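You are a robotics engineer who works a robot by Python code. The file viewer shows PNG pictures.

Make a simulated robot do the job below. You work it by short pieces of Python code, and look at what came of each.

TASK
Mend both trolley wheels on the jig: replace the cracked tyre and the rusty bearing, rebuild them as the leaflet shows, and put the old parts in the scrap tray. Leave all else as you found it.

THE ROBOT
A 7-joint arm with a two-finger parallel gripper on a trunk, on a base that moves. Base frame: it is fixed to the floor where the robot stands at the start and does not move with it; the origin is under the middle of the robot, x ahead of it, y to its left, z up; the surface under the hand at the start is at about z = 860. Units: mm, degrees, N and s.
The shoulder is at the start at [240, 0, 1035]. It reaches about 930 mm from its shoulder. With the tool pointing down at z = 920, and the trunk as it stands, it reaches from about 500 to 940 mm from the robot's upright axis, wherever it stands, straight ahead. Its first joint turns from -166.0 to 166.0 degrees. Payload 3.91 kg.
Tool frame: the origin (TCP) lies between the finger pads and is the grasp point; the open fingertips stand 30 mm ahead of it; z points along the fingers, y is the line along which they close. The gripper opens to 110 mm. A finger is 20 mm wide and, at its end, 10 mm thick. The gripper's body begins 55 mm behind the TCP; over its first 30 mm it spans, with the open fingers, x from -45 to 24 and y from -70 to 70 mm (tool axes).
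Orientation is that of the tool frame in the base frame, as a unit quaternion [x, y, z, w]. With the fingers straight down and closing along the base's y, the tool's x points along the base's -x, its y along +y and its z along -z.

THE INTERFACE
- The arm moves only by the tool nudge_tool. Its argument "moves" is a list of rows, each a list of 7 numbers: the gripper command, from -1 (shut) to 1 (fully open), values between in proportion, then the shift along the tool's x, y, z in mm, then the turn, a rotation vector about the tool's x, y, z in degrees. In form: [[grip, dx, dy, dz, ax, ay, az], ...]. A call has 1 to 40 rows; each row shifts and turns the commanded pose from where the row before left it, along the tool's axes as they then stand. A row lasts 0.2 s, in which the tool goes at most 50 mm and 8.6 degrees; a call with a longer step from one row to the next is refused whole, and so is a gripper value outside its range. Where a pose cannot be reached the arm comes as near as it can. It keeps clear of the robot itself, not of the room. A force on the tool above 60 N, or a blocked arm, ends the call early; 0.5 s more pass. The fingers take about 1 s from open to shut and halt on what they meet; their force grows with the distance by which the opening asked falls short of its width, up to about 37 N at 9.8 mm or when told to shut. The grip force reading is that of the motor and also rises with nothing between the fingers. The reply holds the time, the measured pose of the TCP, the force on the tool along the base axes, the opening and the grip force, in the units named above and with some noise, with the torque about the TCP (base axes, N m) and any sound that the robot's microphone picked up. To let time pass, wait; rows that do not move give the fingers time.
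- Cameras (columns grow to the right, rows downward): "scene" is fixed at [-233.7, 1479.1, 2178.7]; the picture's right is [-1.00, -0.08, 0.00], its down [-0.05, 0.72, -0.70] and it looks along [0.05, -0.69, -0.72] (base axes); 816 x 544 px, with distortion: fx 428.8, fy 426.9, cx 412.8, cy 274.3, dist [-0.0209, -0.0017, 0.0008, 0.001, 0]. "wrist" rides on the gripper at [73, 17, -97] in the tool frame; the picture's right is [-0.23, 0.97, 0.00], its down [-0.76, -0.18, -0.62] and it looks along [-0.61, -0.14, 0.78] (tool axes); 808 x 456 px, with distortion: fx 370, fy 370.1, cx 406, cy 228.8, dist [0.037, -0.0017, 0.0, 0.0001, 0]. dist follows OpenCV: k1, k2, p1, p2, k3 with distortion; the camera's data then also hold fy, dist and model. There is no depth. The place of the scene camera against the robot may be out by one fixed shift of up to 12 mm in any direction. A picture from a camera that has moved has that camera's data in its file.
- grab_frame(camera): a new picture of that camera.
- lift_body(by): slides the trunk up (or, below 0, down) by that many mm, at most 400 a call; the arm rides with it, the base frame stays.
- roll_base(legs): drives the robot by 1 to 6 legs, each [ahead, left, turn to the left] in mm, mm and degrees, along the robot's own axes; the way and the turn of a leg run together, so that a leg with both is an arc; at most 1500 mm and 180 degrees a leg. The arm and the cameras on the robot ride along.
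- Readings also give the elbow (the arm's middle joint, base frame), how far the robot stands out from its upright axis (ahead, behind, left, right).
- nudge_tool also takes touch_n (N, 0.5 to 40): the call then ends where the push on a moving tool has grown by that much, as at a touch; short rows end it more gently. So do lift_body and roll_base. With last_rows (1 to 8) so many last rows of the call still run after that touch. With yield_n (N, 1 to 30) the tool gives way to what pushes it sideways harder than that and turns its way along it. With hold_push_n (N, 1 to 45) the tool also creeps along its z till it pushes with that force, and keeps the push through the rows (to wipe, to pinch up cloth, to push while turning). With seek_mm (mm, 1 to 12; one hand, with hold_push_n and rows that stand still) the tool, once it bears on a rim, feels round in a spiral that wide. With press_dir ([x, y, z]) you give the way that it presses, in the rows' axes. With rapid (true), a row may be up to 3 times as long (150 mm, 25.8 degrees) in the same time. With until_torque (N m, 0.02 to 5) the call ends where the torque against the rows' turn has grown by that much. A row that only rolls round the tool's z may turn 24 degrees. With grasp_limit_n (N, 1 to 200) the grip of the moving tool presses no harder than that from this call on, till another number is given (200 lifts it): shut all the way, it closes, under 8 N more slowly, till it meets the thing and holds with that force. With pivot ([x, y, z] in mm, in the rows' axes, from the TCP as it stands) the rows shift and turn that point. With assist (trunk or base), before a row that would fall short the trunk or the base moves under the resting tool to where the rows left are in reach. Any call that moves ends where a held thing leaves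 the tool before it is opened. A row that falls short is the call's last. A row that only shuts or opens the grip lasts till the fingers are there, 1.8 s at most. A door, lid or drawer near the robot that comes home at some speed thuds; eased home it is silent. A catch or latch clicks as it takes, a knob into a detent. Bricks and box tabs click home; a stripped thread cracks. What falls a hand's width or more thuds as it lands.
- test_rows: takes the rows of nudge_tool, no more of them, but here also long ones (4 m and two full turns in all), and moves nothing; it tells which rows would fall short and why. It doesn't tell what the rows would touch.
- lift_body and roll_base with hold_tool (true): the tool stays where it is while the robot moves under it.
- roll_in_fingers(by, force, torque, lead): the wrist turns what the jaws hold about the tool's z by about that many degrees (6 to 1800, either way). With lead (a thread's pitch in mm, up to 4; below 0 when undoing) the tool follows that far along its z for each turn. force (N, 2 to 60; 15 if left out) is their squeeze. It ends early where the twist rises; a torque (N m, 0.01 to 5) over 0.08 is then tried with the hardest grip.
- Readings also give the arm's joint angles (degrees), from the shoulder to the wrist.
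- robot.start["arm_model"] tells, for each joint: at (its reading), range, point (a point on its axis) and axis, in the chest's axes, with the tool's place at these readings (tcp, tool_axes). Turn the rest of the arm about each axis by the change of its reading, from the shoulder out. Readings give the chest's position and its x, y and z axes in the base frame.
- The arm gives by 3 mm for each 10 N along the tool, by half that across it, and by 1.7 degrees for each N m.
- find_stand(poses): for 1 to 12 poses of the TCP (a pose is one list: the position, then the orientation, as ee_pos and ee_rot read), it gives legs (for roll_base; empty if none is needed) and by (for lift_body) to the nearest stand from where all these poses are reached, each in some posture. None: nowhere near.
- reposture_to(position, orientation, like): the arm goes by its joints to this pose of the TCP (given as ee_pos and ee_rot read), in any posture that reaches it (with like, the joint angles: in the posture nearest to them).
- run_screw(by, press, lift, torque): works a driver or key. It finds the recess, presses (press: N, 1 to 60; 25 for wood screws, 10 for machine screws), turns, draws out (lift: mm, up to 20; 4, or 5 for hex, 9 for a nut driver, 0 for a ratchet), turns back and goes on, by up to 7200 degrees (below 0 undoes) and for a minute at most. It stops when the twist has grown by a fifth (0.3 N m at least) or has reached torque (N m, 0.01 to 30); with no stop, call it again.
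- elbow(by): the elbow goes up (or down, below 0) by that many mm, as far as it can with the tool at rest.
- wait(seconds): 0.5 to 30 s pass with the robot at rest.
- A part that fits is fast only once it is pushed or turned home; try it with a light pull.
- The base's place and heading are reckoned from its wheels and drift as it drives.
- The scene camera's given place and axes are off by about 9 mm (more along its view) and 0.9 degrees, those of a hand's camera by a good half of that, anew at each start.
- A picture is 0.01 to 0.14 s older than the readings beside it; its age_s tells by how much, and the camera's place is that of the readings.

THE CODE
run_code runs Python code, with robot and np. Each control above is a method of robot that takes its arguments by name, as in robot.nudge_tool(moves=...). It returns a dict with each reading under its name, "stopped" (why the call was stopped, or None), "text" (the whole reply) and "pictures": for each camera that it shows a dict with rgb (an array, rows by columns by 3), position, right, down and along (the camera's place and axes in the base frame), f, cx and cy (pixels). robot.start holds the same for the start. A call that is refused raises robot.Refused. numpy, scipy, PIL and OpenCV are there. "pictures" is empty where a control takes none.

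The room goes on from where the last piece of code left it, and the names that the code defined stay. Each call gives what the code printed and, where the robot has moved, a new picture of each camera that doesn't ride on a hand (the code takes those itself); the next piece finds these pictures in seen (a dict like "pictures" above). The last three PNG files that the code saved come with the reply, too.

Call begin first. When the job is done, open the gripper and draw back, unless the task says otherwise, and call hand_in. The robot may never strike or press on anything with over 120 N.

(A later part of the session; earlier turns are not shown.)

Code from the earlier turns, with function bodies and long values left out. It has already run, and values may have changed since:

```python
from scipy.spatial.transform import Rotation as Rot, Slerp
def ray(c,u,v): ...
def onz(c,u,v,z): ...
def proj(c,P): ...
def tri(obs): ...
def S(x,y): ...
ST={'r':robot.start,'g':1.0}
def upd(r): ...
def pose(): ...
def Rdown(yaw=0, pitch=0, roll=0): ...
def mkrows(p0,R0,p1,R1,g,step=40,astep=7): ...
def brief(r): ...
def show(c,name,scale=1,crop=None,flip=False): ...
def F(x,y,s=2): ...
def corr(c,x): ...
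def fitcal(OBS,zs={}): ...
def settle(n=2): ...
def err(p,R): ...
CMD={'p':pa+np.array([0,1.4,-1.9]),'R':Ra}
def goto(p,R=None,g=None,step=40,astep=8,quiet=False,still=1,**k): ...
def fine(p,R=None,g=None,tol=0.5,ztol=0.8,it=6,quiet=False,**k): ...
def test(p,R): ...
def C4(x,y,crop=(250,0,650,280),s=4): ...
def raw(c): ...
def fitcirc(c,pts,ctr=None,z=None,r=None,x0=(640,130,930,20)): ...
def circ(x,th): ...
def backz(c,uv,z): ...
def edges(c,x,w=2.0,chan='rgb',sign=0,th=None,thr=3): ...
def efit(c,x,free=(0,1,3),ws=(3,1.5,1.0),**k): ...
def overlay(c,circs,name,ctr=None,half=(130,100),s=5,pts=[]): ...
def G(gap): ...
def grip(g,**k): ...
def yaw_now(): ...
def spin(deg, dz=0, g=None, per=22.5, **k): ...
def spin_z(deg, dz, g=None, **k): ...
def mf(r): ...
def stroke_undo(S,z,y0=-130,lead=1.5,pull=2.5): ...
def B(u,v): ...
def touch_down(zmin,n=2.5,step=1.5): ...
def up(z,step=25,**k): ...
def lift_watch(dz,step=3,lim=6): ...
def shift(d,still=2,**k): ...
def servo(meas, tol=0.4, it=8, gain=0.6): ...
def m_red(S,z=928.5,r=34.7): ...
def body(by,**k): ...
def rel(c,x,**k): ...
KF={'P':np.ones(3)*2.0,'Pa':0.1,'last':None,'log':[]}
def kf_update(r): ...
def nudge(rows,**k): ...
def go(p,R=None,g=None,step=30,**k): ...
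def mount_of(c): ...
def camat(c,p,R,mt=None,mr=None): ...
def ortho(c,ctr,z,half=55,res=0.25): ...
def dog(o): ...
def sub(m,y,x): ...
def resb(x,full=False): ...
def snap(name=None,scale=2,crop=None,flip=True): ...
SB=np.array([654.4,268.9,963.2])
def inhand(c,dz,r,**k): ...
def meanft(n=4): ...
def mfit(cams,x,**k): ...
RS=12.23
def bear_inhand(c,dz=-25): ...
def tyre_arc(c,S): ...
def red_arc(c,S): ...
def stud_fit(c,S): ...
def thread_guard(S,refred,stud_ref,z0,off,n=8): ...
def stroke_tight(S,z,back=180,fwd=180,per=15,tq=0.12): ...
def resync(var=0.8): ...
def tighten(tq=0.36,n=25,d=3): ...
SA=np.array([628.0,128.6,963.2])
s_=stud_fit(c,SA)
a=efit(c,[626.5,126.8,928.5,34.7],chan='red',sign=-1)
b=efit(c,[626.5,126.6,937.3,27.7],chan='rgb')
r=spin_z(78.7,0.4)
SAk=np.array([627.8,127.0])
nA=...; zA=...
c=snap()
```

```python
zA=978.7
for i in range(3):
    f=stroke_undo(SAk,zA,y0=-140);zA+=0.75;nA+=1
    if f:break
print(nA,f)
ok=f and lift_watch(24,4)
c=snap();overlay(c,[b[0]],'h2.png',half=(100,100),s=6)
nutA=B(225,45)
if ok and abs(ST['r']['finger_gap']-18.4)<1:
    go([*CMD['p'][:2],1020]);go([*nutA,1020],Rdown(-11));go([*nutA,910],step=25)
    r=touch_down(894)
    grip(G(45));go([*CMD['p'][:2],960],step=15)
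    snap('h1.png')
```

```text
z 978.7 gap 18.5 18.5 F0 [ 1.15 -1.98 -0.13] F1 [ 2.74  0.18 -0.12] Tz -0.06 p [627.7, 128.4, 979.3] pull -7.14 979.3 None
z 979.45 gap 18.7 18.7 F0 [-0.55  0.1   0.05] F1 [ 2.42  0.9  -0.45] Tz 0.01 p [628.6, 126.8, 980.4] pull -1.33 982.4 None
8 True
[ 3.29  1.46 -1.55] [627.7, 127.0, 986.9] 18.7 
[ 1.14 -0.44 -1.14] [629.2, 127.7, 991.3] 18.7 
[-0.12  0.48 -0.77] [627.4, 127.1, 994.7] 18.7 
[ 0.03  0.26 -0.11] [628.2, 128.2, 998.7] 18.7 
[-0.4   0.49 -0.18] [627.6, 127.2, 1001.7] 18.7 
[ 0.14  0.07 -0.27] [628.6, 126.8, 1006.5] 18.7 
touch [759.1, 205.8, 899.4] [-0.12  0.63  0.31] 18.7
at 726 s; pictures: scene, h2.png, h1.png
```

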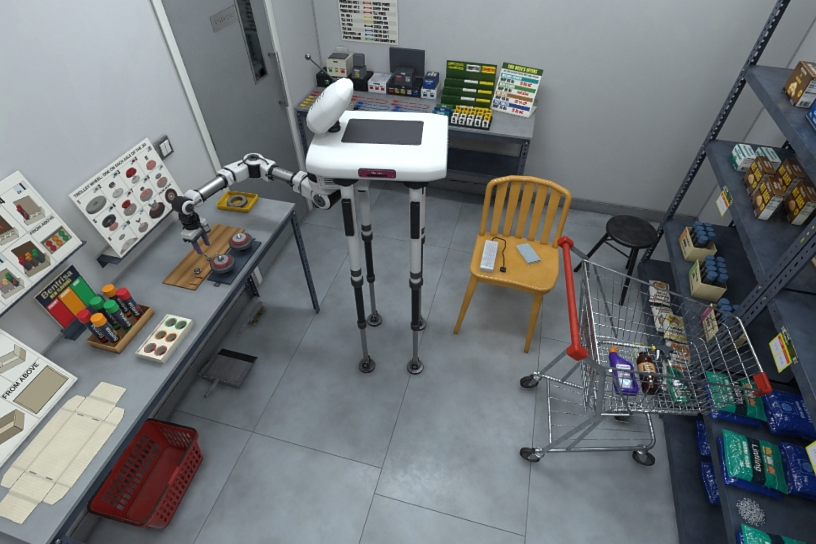

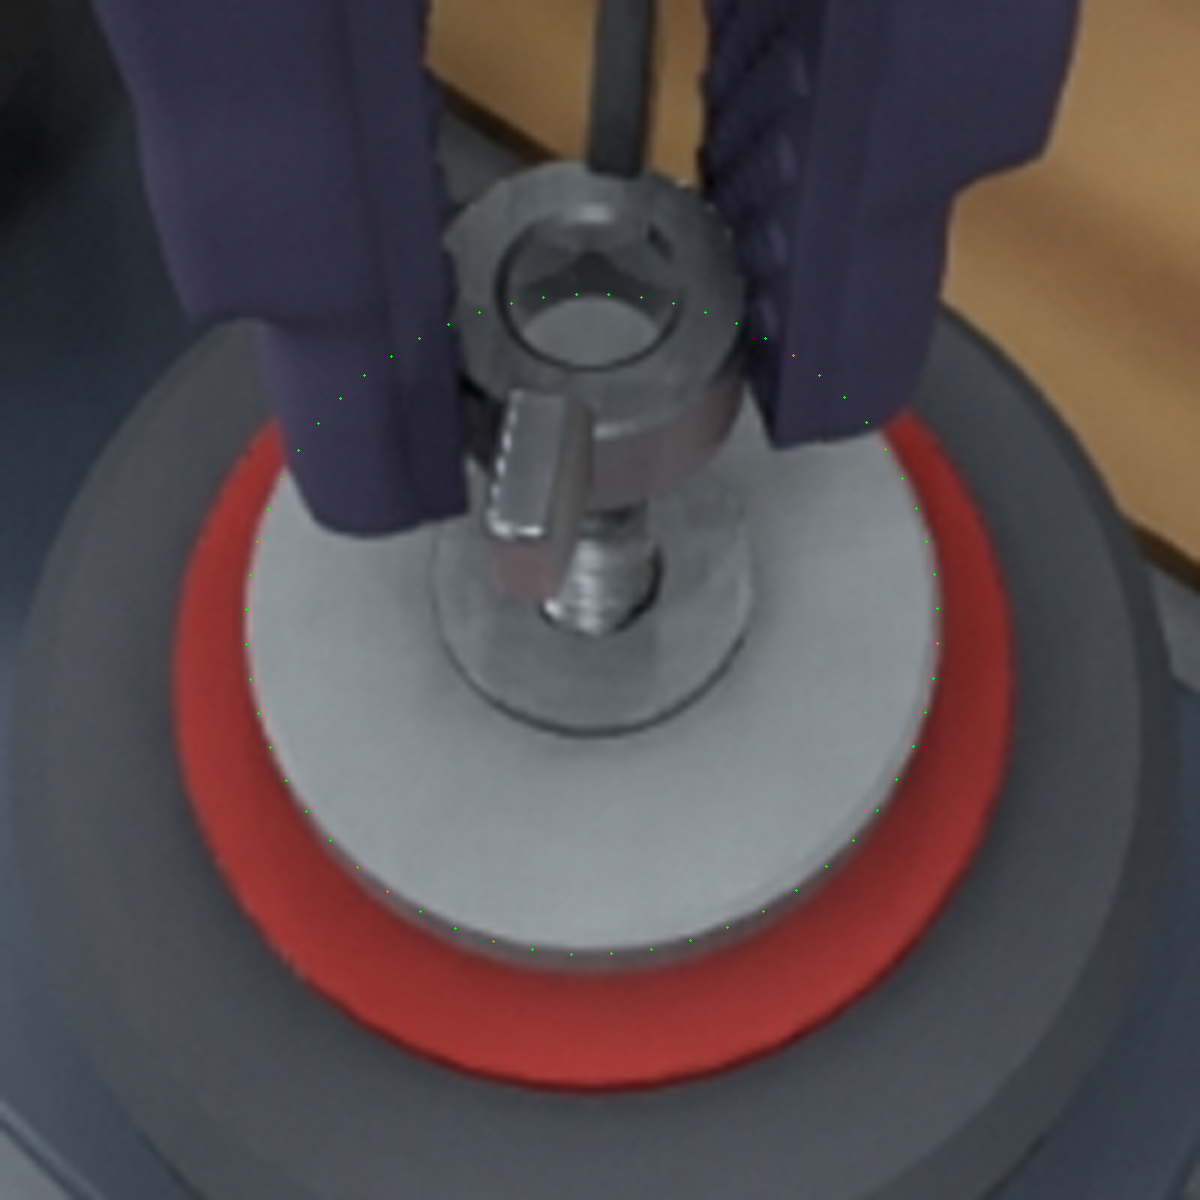

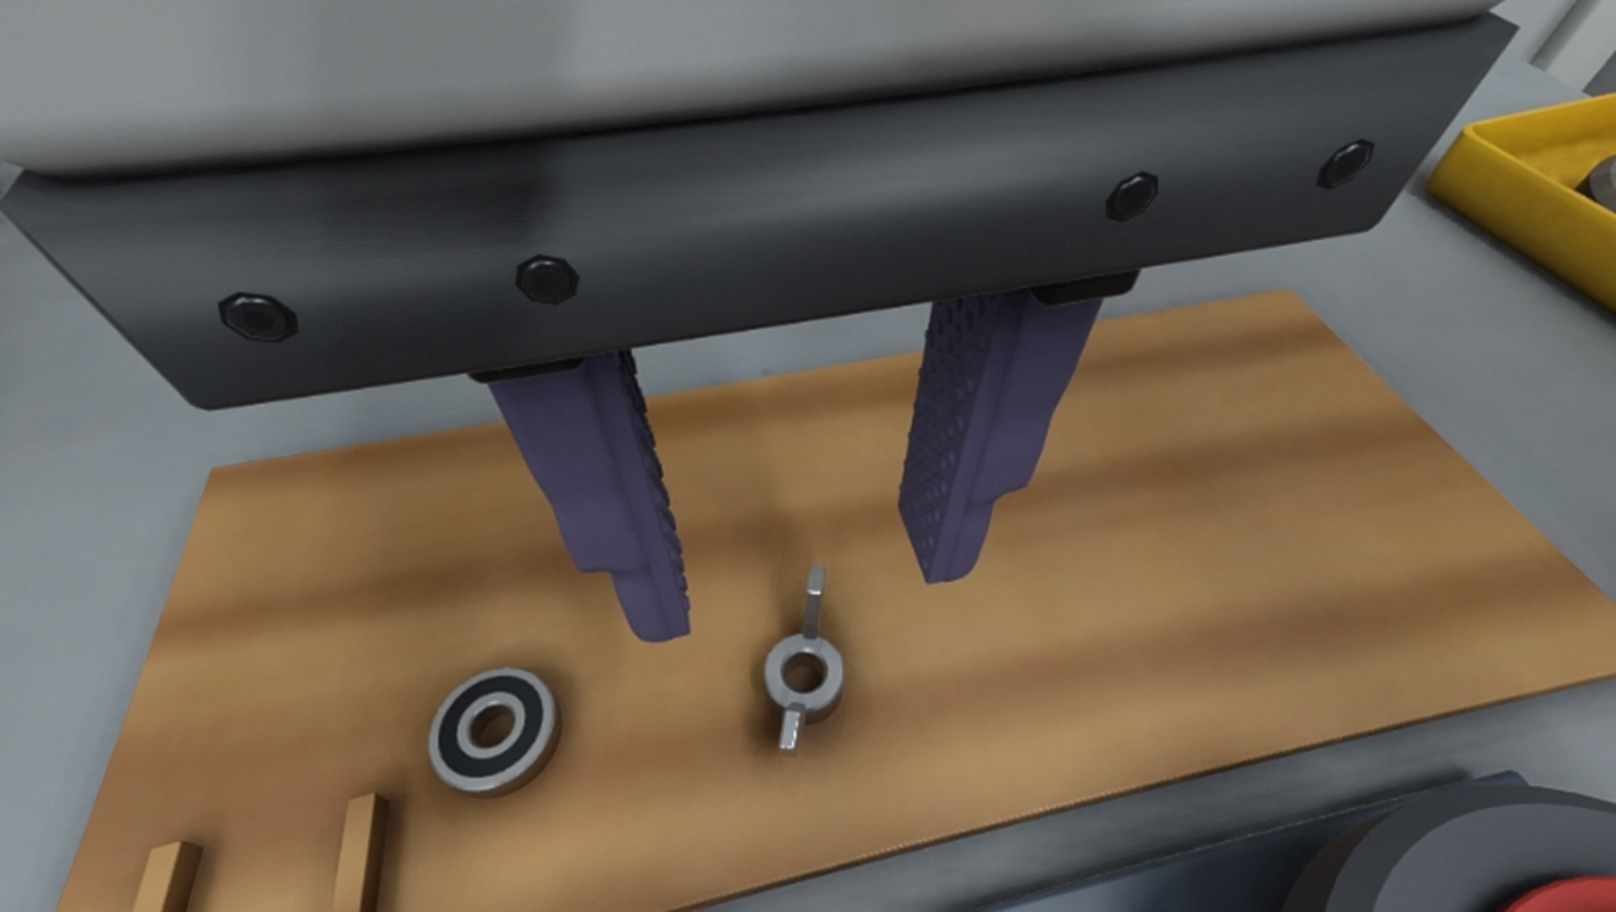

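```python
go([*CMD['p'][:2],1015],g=G(72))
KF['P']=KF['P']+0.3;KF['Pa']+=0.02
SA=np.array([628.0,127.4,963.2])
for d in [(4,0,0),(0,4,0),(-4,0,0),(0,-4,0),(0,0,4),(4,0,4),(0,4,4),(-4,0,4),(0,0,0)]:
    go(np.array([SA[0],SA[1],1012])+d,Rdown(-11));print(*KF['log'][-1])
go([SA[0],SA[1],985],step=10)
c=snap();b=efit(c,[SA[0],SA[1],937.3,27.7],chan='rgb');s_=stud_fit(c,SA);print(b[:3],s_[:3])
SA[:2]=s_[0][:2]
go([*b[0][:2],962.0],step=4)
r=grip(-1,grasp_limit_n=25);brief(r);print(mf(r))
c=snap();overlay(c,[b[0]],'h1.png',half=(130,110))
ok=abs(r['finger_gap']-55.1)<1.2 and lift_watch(42,6)
guardA=B(225,115)
if ok:
    go([*CMD['p'][:2],1015],step=8)
    go([*guardA,1015],step=15);go([*guardA,908],step=15)
    touch_down(894,step=1)
    grip(G(72));go([*CMD['p'][:2],940],step=15)
    c=snap();overlay(c,[[*guardA,874.4,27.7]],'h2.png',half=(130,110))
    go([*CMD['p'][:2],1015]);go([SA[0],SA[1],1015],g=G(80));go([SA[0],SA[1],980],step=15)
    c=snap();a=efit(c,[SA[0],SA[1],928.5,34.7],chan='red',sign=-1);print(a[:3])
    overlay(c,[a[0]],'h3.png',half=(130,110))
```

```text
[-1.3  1.5 -1. ] [-0.01 -0.11 -0.02]
[-0.3  1.7 -1.2] [ 0.   -0.    0.09]
[-0.9 -0.6  0. ] [-0.01 -0.11  0.09]
[-0.5 -0.7  0.6] [-0.   -0.    0.09]
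[ 1.1 -0.5 -0.1] [ 0.    0.   -0.02]
[ 0.3 -0.4  0.3] [-0.   -0.    0.09]
[ 0.2  0.6 -0.7] [-0.01 -0.11  0.09]
[-0.3  0.5  0.5] [-0.01 -0.11  0.09]
[ 0.4  0.3 -0.5] [0.   0.   0.09]
(array([628.26, 126.74, 937.3 ,  27.89]), 90, 0.09662995779055628) (array([627.8 , 126.96, 961.8 ,   4.92]), 90, 0.09500905510992697)
t 739.0 pos [626.6, 126.3, 960.6] F [-1.2, -0.6, 0.4] T [0.01, 0.02, -0.01] gap 54.8 gf 21.6 stop None
[-0.3   0.12  0.06]
[-0.01  0.59 -0.64] [629.6, 127.8, 966.9] 54.8 
[ 0.52  0.48 -0.56] [628.6, 127.3, 973.1] 54.8 
[-0.18  0.29 -0.05] [628.6, 126.2, 980.5] 54.8 
[ 0.04  0.26 -0.31] [628.4, 127.3, 985.6] 54.8 
[-0.19  0.55 -0.01] [628.5, 125.7, 991.1] 54.8 
[ 0.24 -0.09 -0.13] [629.1, 127.6, 998.7] 54.8 
[-0.57 -0.29 -0.5 ] [628.7, 127.0, 1004.0] 54.8 
touch [826.7, 191.2, 898.7] [0.07 0.07 0.13] 54.8
(array([630.84, 127.21, 928.5 ,  35.  ]), 90, 0.09237396506638262)
at 762 s; pictures: scene, h1.png, h2.png, h3.png
```

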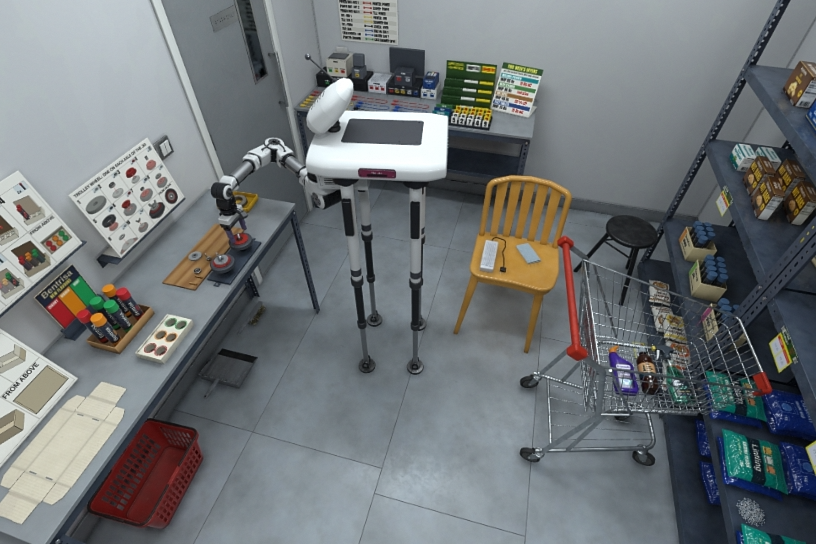

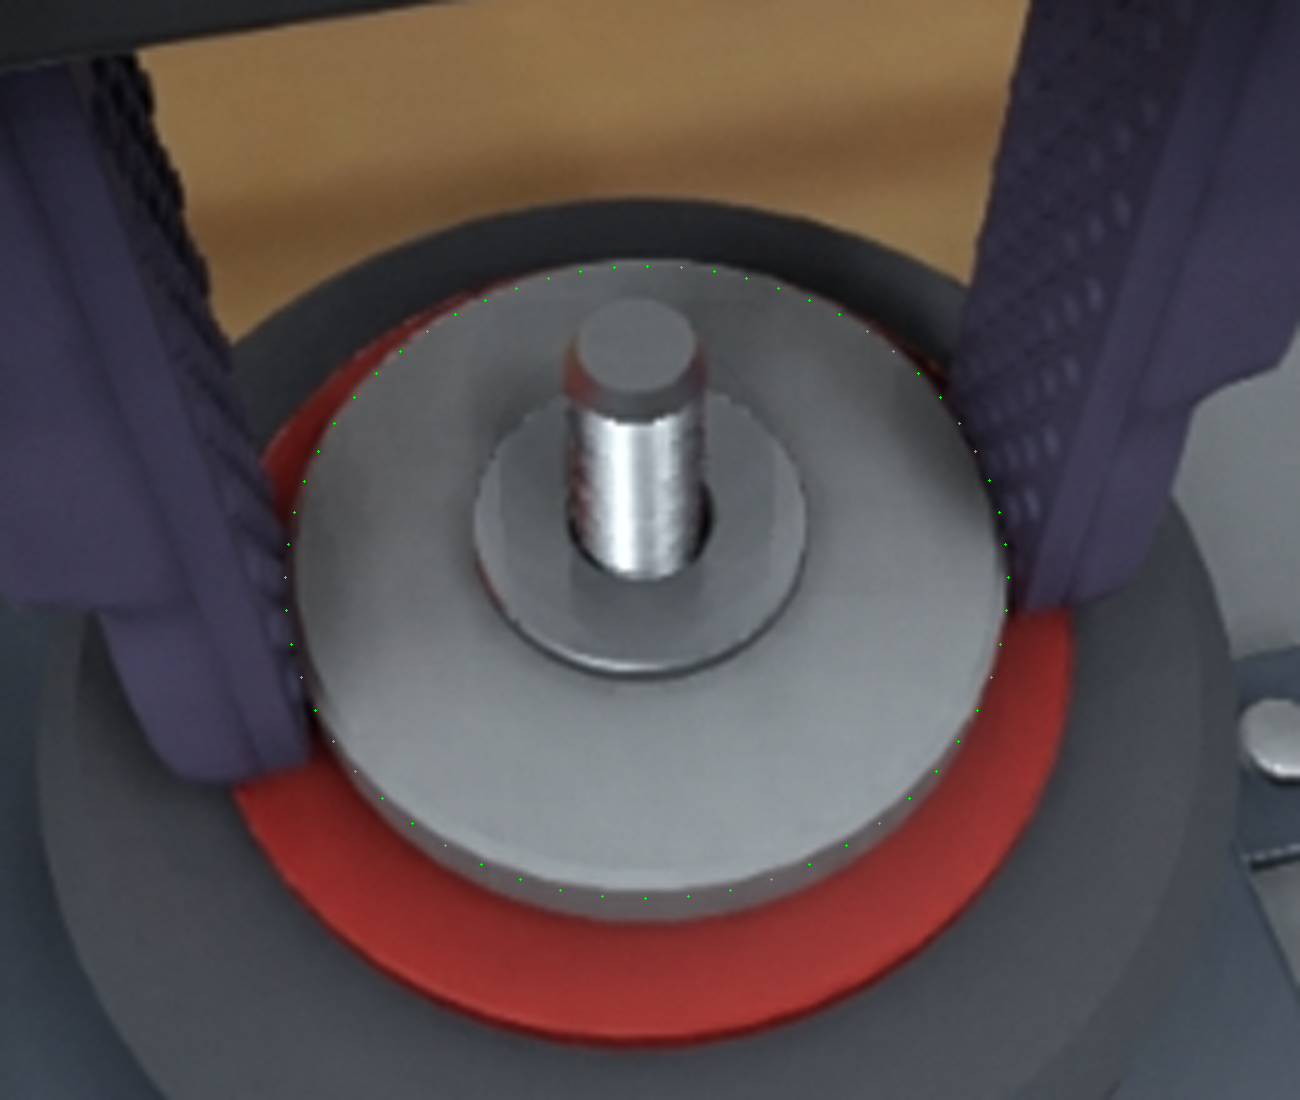

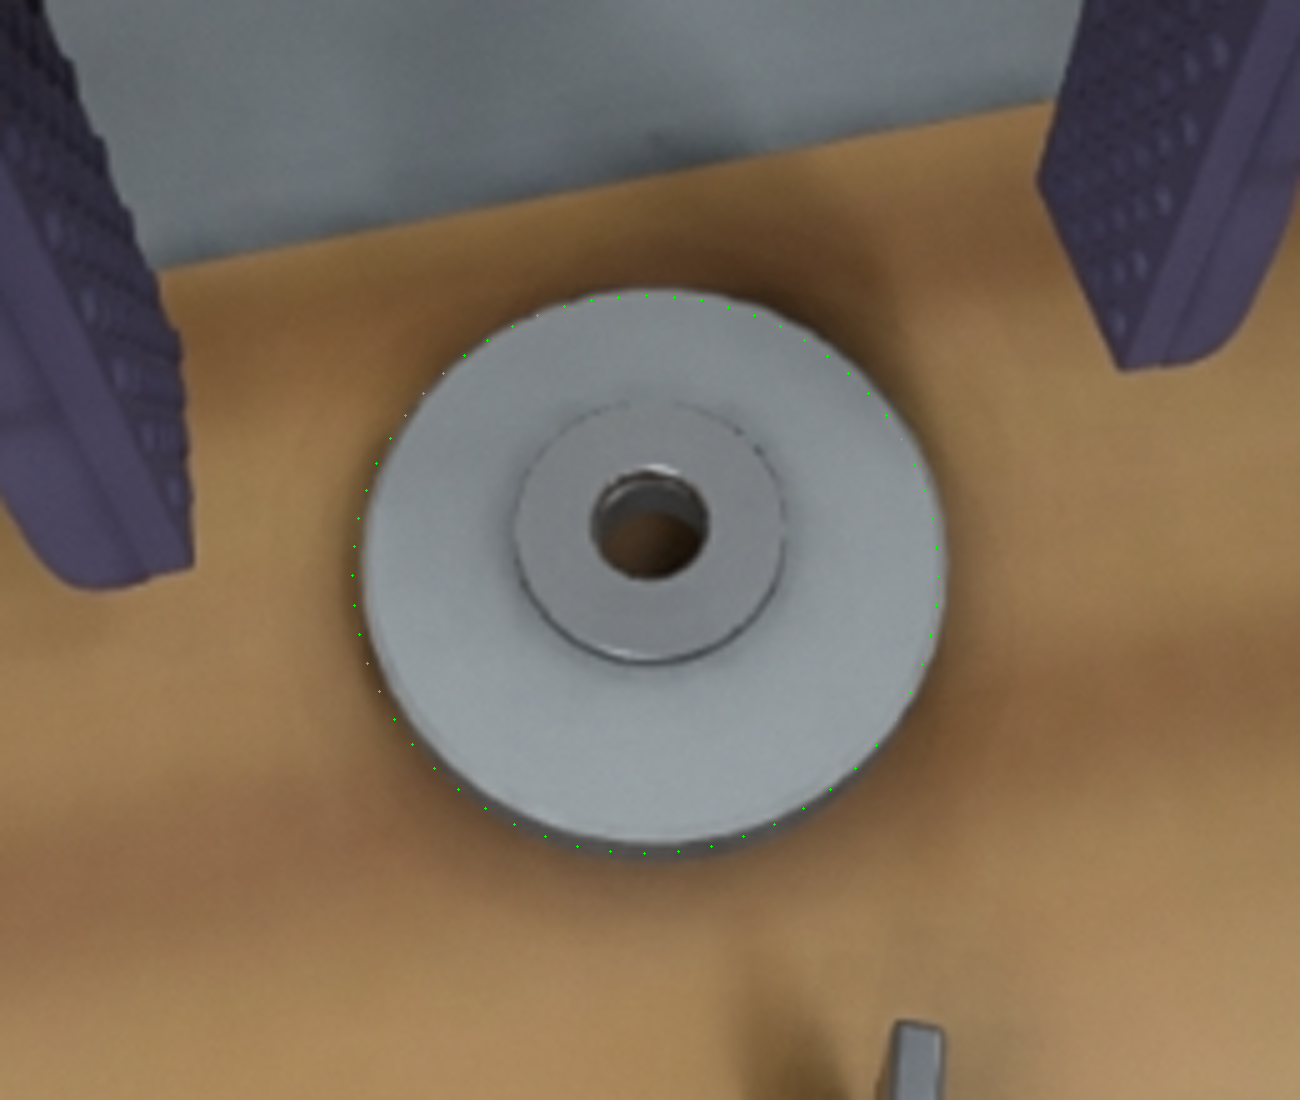

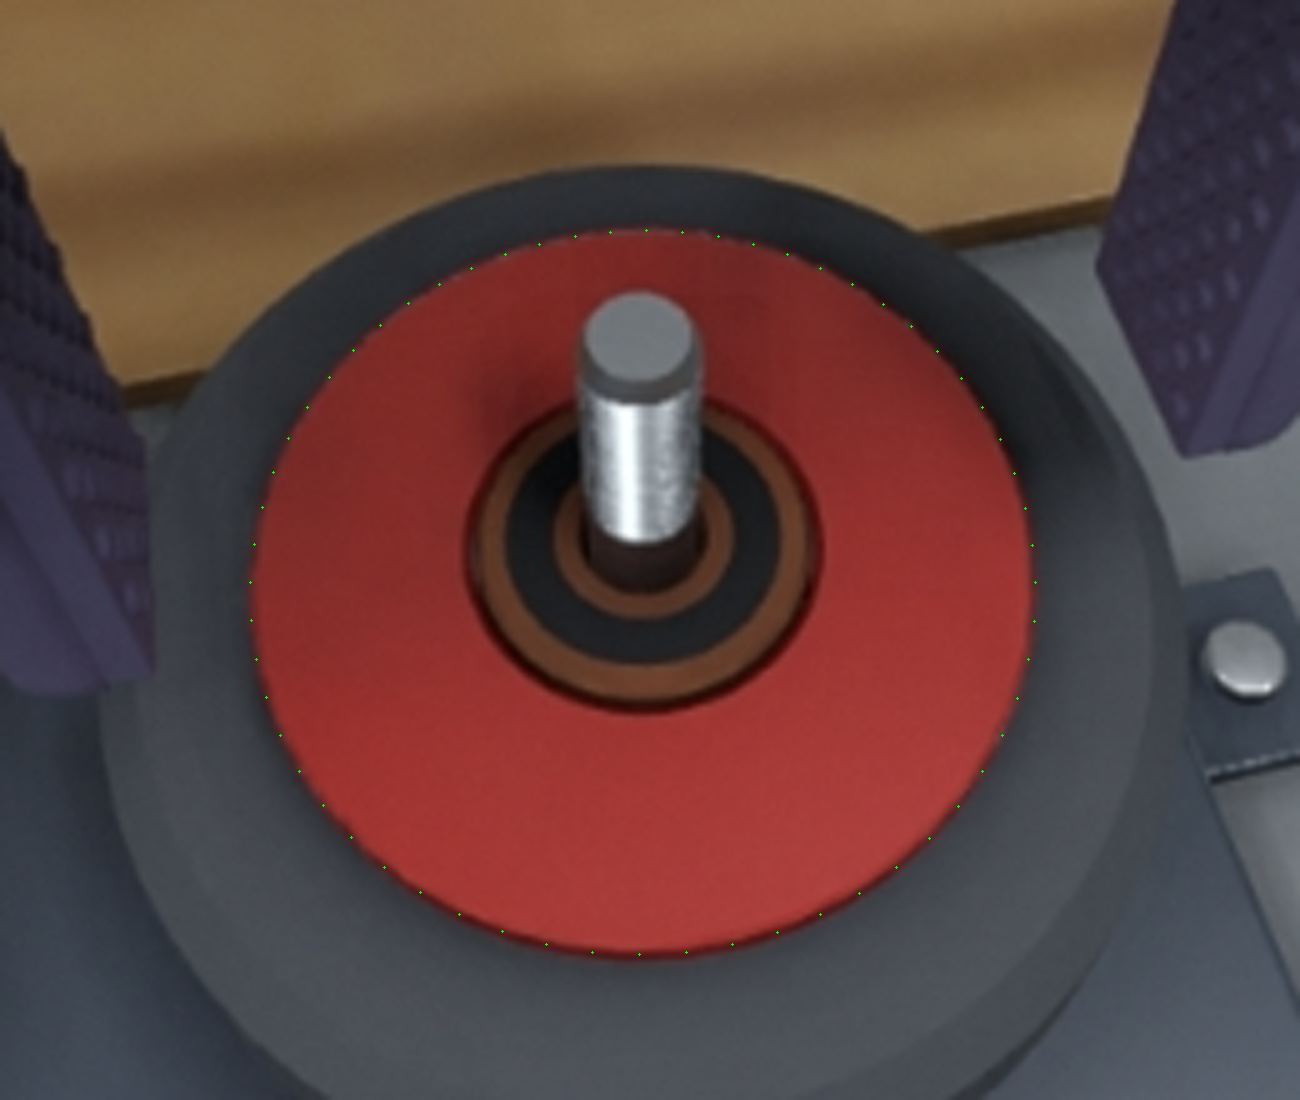

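```python
go([SA[0],SA[1],966],g=G(42),step=4)
def rusty(c,z=931.2): 
    return efit(c,[SA[0]+.5,SA[1],z,RS],chan='rgb',ws=(2,1,.6),free=(0,1))
c=snap();b=rusty(c);print(b[:3],red_arc(c,SA)[:3],stud_fit(c,SA)[:3])
go([*b[0][:2],962],step=2)
c=snap();b=rusty(c);print(b[:3],CMD['p'])
r=touch_down(954,n=2,step=0.7)
r=shift([0,0,-0.6]);print(mf(r))
c=snap();b=rusty(c);print(b[:3],CMD['p'])
r=grip(-1,grasp_limit_n=200);brief(r);print(mf(r))
c=snap();overlay(c,[b[0]],'h1.png',half=(100,100),s=6)
```

```text
(array([627.52, 126.54, 931.2 ,  12.23]), 73, 0.19756608278326127) (array([630.2, 127.2, 928.5,  34.6]), 49, 0.03327257123452654) (array([628.62, 127.75, 961.8 ,   5.14]), 73, 0.10784719946021948)
(array([629.68, 126.5 , 931.2 ,  12.23]), 89, 0.09785407760797682) [627.41 126.63 961.86]
touch [627.8, 126.9, 960.2] [0.24 0.25 0.26] 41.8
[-0.1   0.34  1.99]
(array([628.13, 126.98, 931.2 ,  12.23]), 89, 0.10070148071512364) [627.44 126.65 959.6 ]
t 768.9 pos [627.4, 127.3, 960.0] F [0.9, -0.9, 1.9] T [-0.08, 0.01, -0.01] gap 26.9 gf 37.4 stop None
[ 0.49 -1.6   2.51]
at 769 s; pictures: scene, h1.png
```

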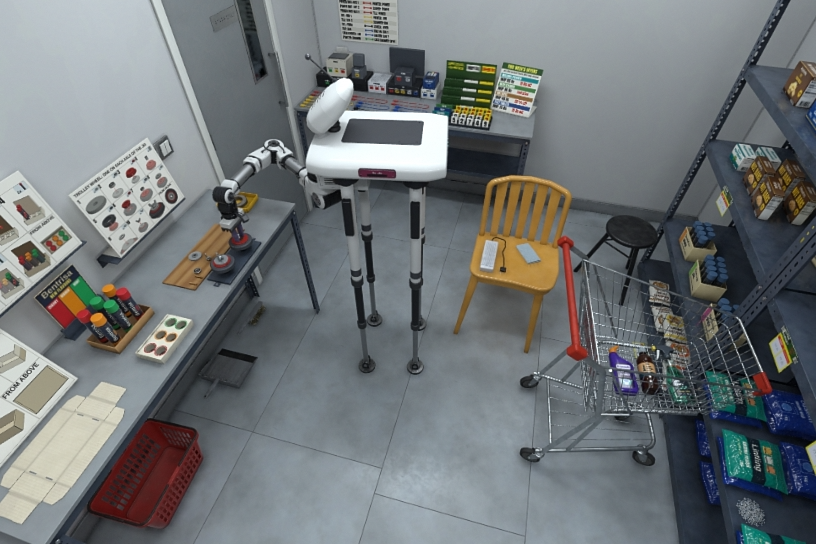

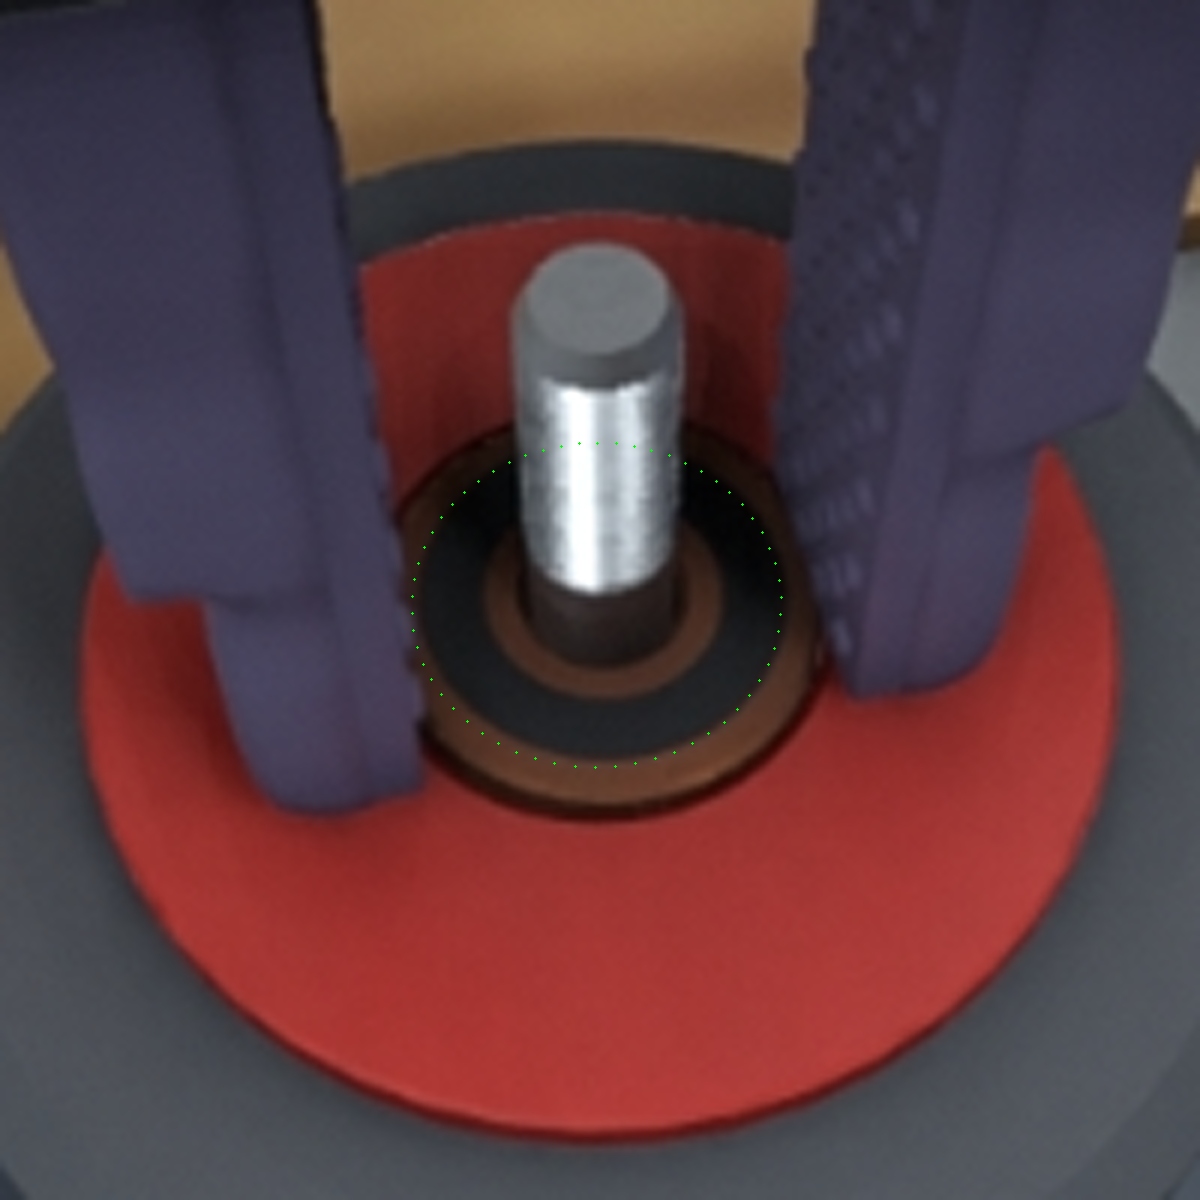

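```python
ok=lift_watch(8,2)
c=snap();overlay(c,[b[0]],'h1.png',half=(100,100),s=6)
```

```text
[ 0.5  -0.47 -0.54] [626.7, 128.0, 961.7] 26.5 
[-0.18  0.16 -0.39] [626.3, 127.0, 963.4] 26.5 
[-0.22  0.13 -0.07] [626.2, 128.0, 966.4] 26.5 
[ 2.2   0.25 -1.06] [626.7, 127.3, 966.9] 26.5
at 773 s; pictures: scene, h1.png
```

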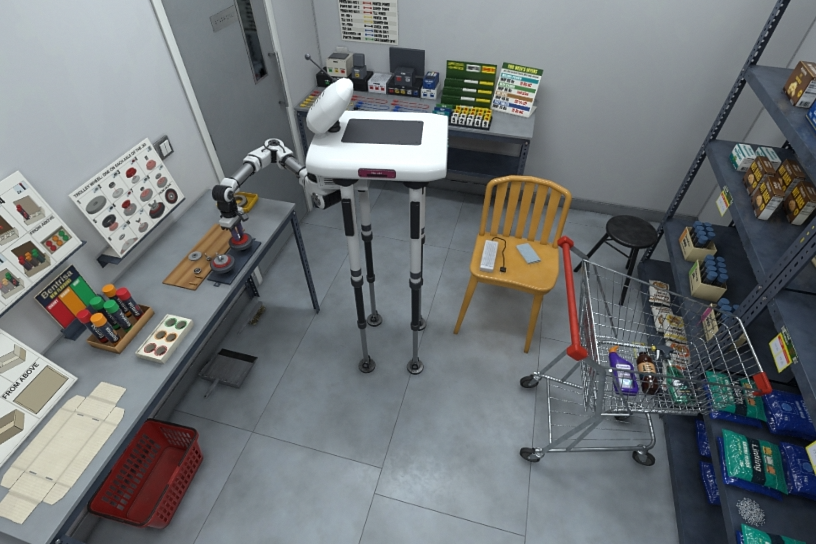

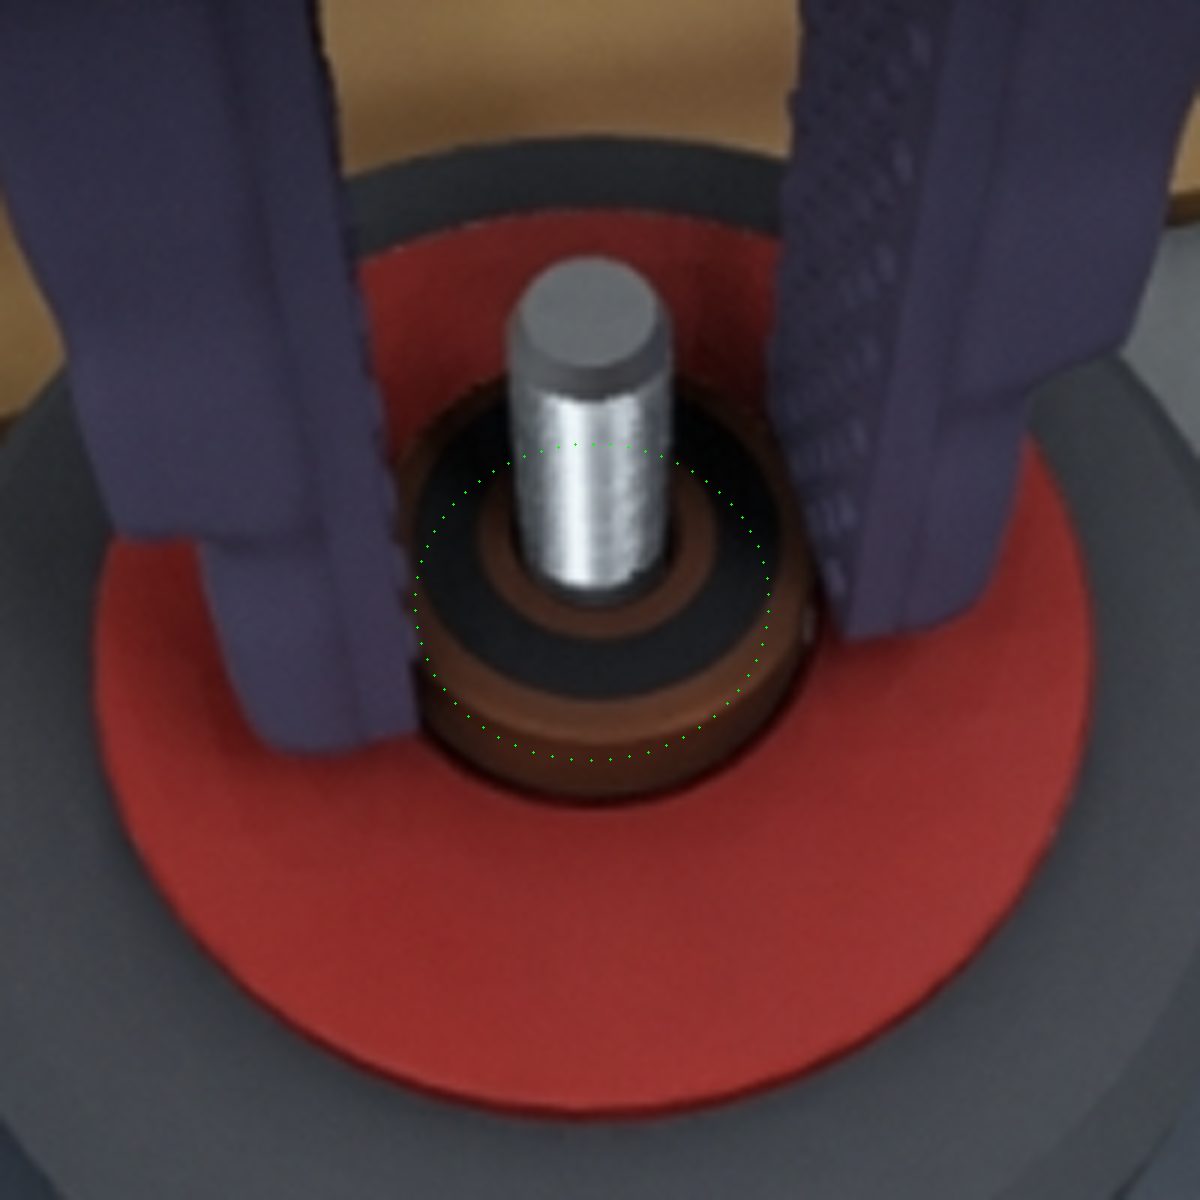

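```python
def lift_soft(dz,step=3):
    n=int(np.ceil(dz/step))
    for i in range(n):
        f=mf(ST['r']);cor=np.clip(f[:2]*0.2,-.6,.6) if np.linalg.norm(f[:2])>1 else np.zeros(2)
        d=CMD['R'].inv().apply([cor[0]/2,cor[1]/2,dz/n/2])
        r=nudge([[ST['g'],*d,0,0,0]]*2+[[ST['g'],0,0,0,0,0,0]]*3);print(mf(r),r['ee_pos'],r['finger_gap'],r['stopped'] or '')
        if mf(r)[2]<-5 or r['stopped']:return False
    return True
ok=lift_soft(42)
c=snap();overlay(c,[b[0]],'h1.png',half=(100,120),s=5)
oldP=B(100,45)
if ok and ST['r']['finger_gap']>24:
    r=go([*oldP,CMD['p'][2]],step=10)
    if not r['stopped']:
        r=go([*oldP,914],step=10);brief(r)
        r=touch_down(898,n=2,step=1)
    c=snap();overlay(c,[[*oldP,877.4,RS]],'h2.png',half=(100,100),s=6)
```

```text
[ 0.05  0.28 -0.06] [626.8, 128.4, 971.7] 26.5 
[ 0.01 -0.04 -0.35] [626.9, 127.5, 974.5] 26.5 
[-0.25 -0.14 -0.12] [626.5, 127.5, 977.5] 26.5 
[ 0.13 -0.25 -0.03] [626.1, 128.7, 980.1] 26.5 
[ 0.24 -0.24 -0.29] [627.4, 128.3, 982.8] 26.5 
[ 0.1  -0.04 -0.26] [625.5, 127.7, 984.6] 26.5 
[-1.28  2.16 -1.41] [626.9, 127.4, 988.8] 26.5 
[ 0.01 -0.65 -0.33] [626.5, 127.6, 992.9] 26.5 
[ 0.32 -2.59 -1.21] [626.8, 127.4, 995.5] 26.5 
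[ 0.04 -0.56 -0.21] [626.8, 127.2, 998.6] 26.5 
[ 0.01  0.29 -0.32] [627.2, 128.2, 1001.2] 26.5 
[ 0.   -0.18 -0.29] [626.9, 128.7, 1004.2] 26.5 
[ 0.   -0.36 -0.39] [627.7, 126.8, 1007.3] 26.5 
[ 0.31 -0.36 -0.23] [628.2, 128.2, 1010.0] 26.5 
t 793.6 pos [734.9, 80.8, 914.3] F [0.5, 0.6, -0.7] T [-0.03, 0.01, 0.01] gap 26.5 gf 36.7 stop None
touch [734.8, 81.7, 906.0] [ 0.2  -0.31  0.05] 26.5
at 797 s; pictures: scene, h1.png, h2.png
```

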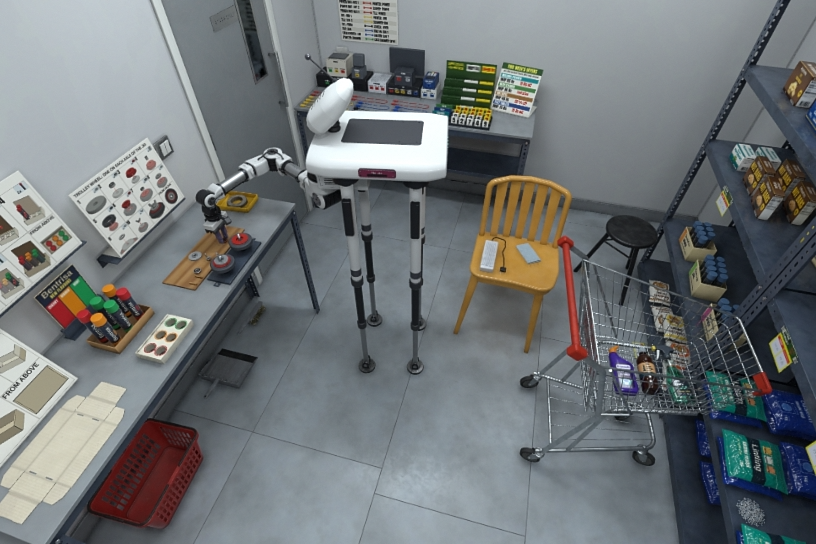

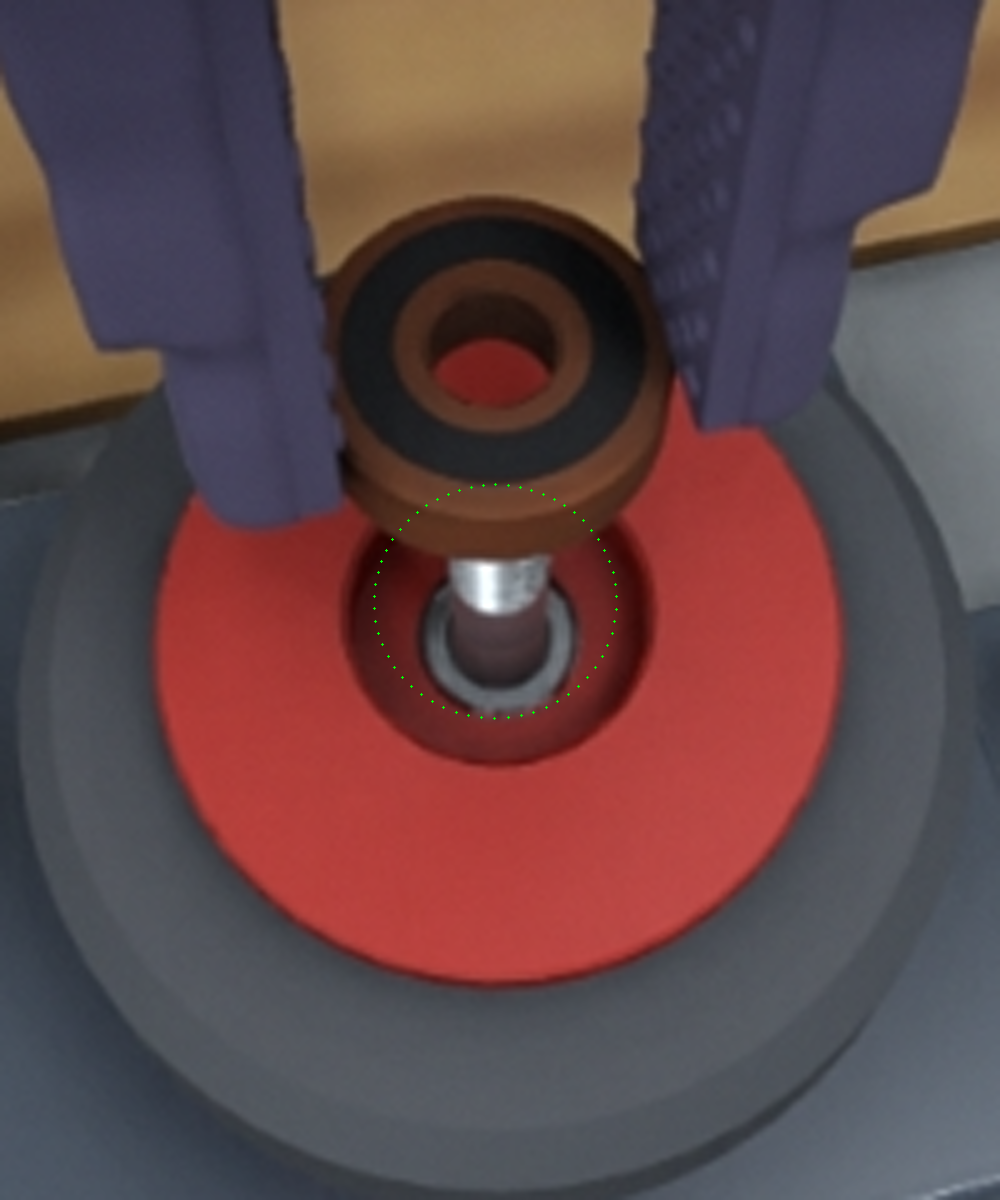

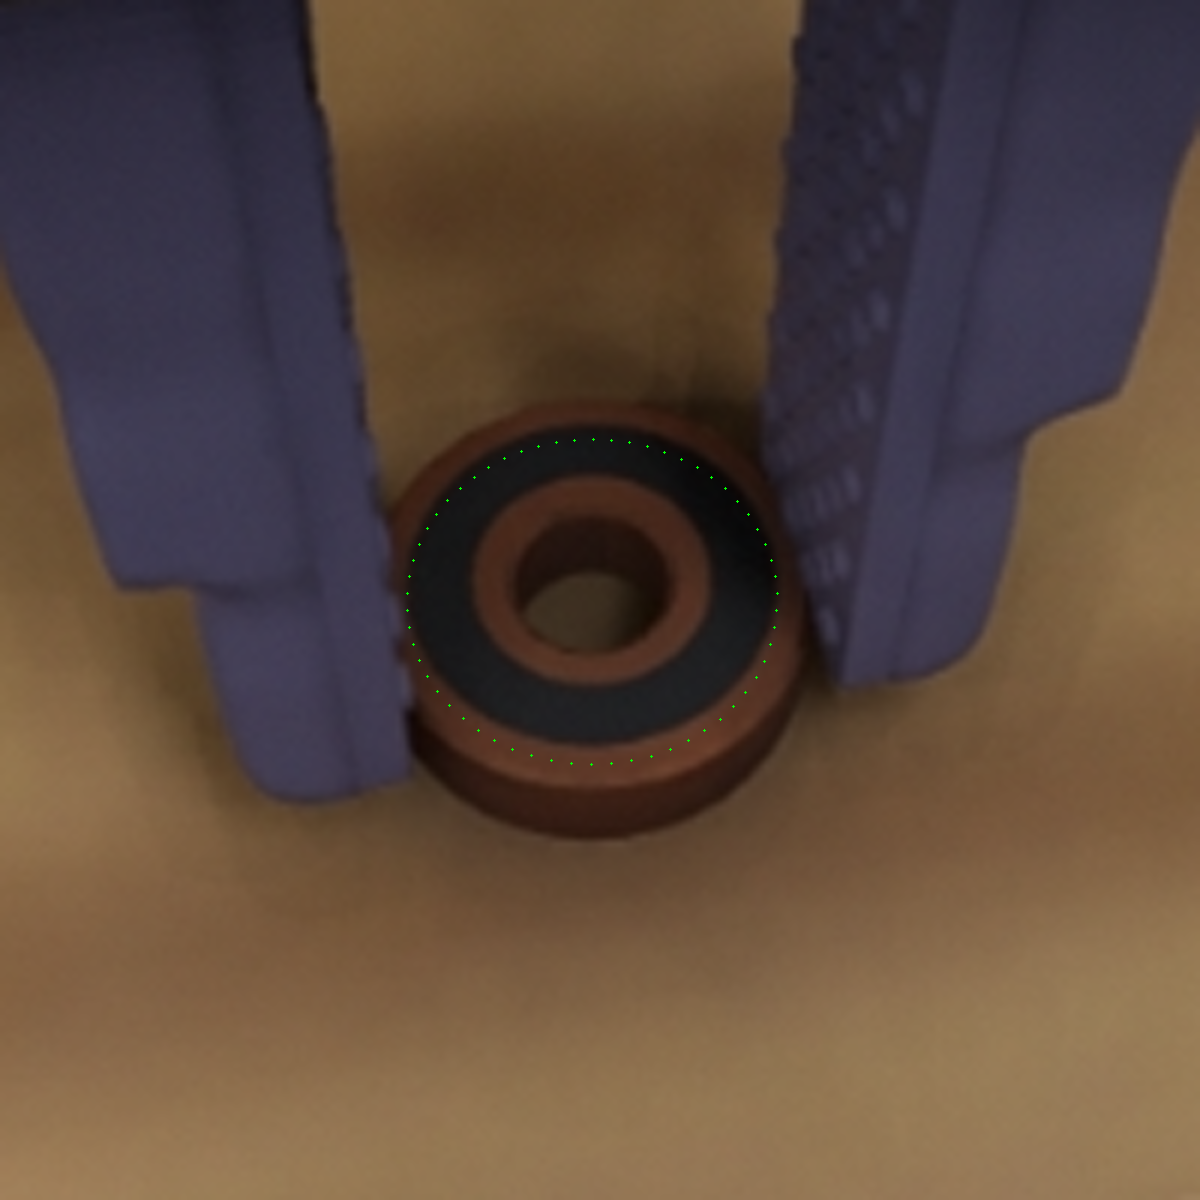

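```python
crop,s=ST['crop'];ct=camat(c,np.zeros(3),Rot.identity())
for q in [(115,583),(198,590),(255,790),(410,775),(1120,392),(1030,435),(985,630),(843,686),(50,360)]:
    o,d=ray(ct,*C4(*q,crop,s));print(q,o+d*(9.5-o[0])/d[0])
grip(G(42))
c=snap();b=efit(c,[oldP[0]+1,oldP[1],877.4,RS],chan='rgb',ws=(2,1,.6),free=(0,1));print(b[:3],CMD['p'])
go([*b[0][:2],903],step=2)
r=grip(-1,grasp_limit_n=25);brief(r)
go([*CMD['p'][:2],990],step=15)
go([750,-205,990],Rdown(-7),step=25)
T3=snap('h1.png')
```

```text
(115, 583) [ 9.5  27.52  0.51]
(198, 590) [ 9.5  23.56  2.79]
(255, 790) [ 9.5  23.53 27.09]
(410, 775) [ 9.5  14.04 29.54]
(1120, 392) [  9.5  -27.96   1.11]
(1030, 435) [  9.5  -23.12   3.76]
(985, 630) [  9.5  -23.61  26.25]
(843, 686) [  9.5  -14.43  29.94]
(50, 360) [  9.5   27.07 -19.07]
(array([736.43,  81.55, 877.4 ,  12.23]), 90, 0.0023597968877728803) [735.23  81.92 906.01]
t 801.4 pos [735.7, 80.8, 902.2] F [0.4, 0.3, 0.9] T [0.01, 0.04, -0.02] gap 26.9 gf 22.0 stop None
at 806 s; pictures: scene, h1.png
```

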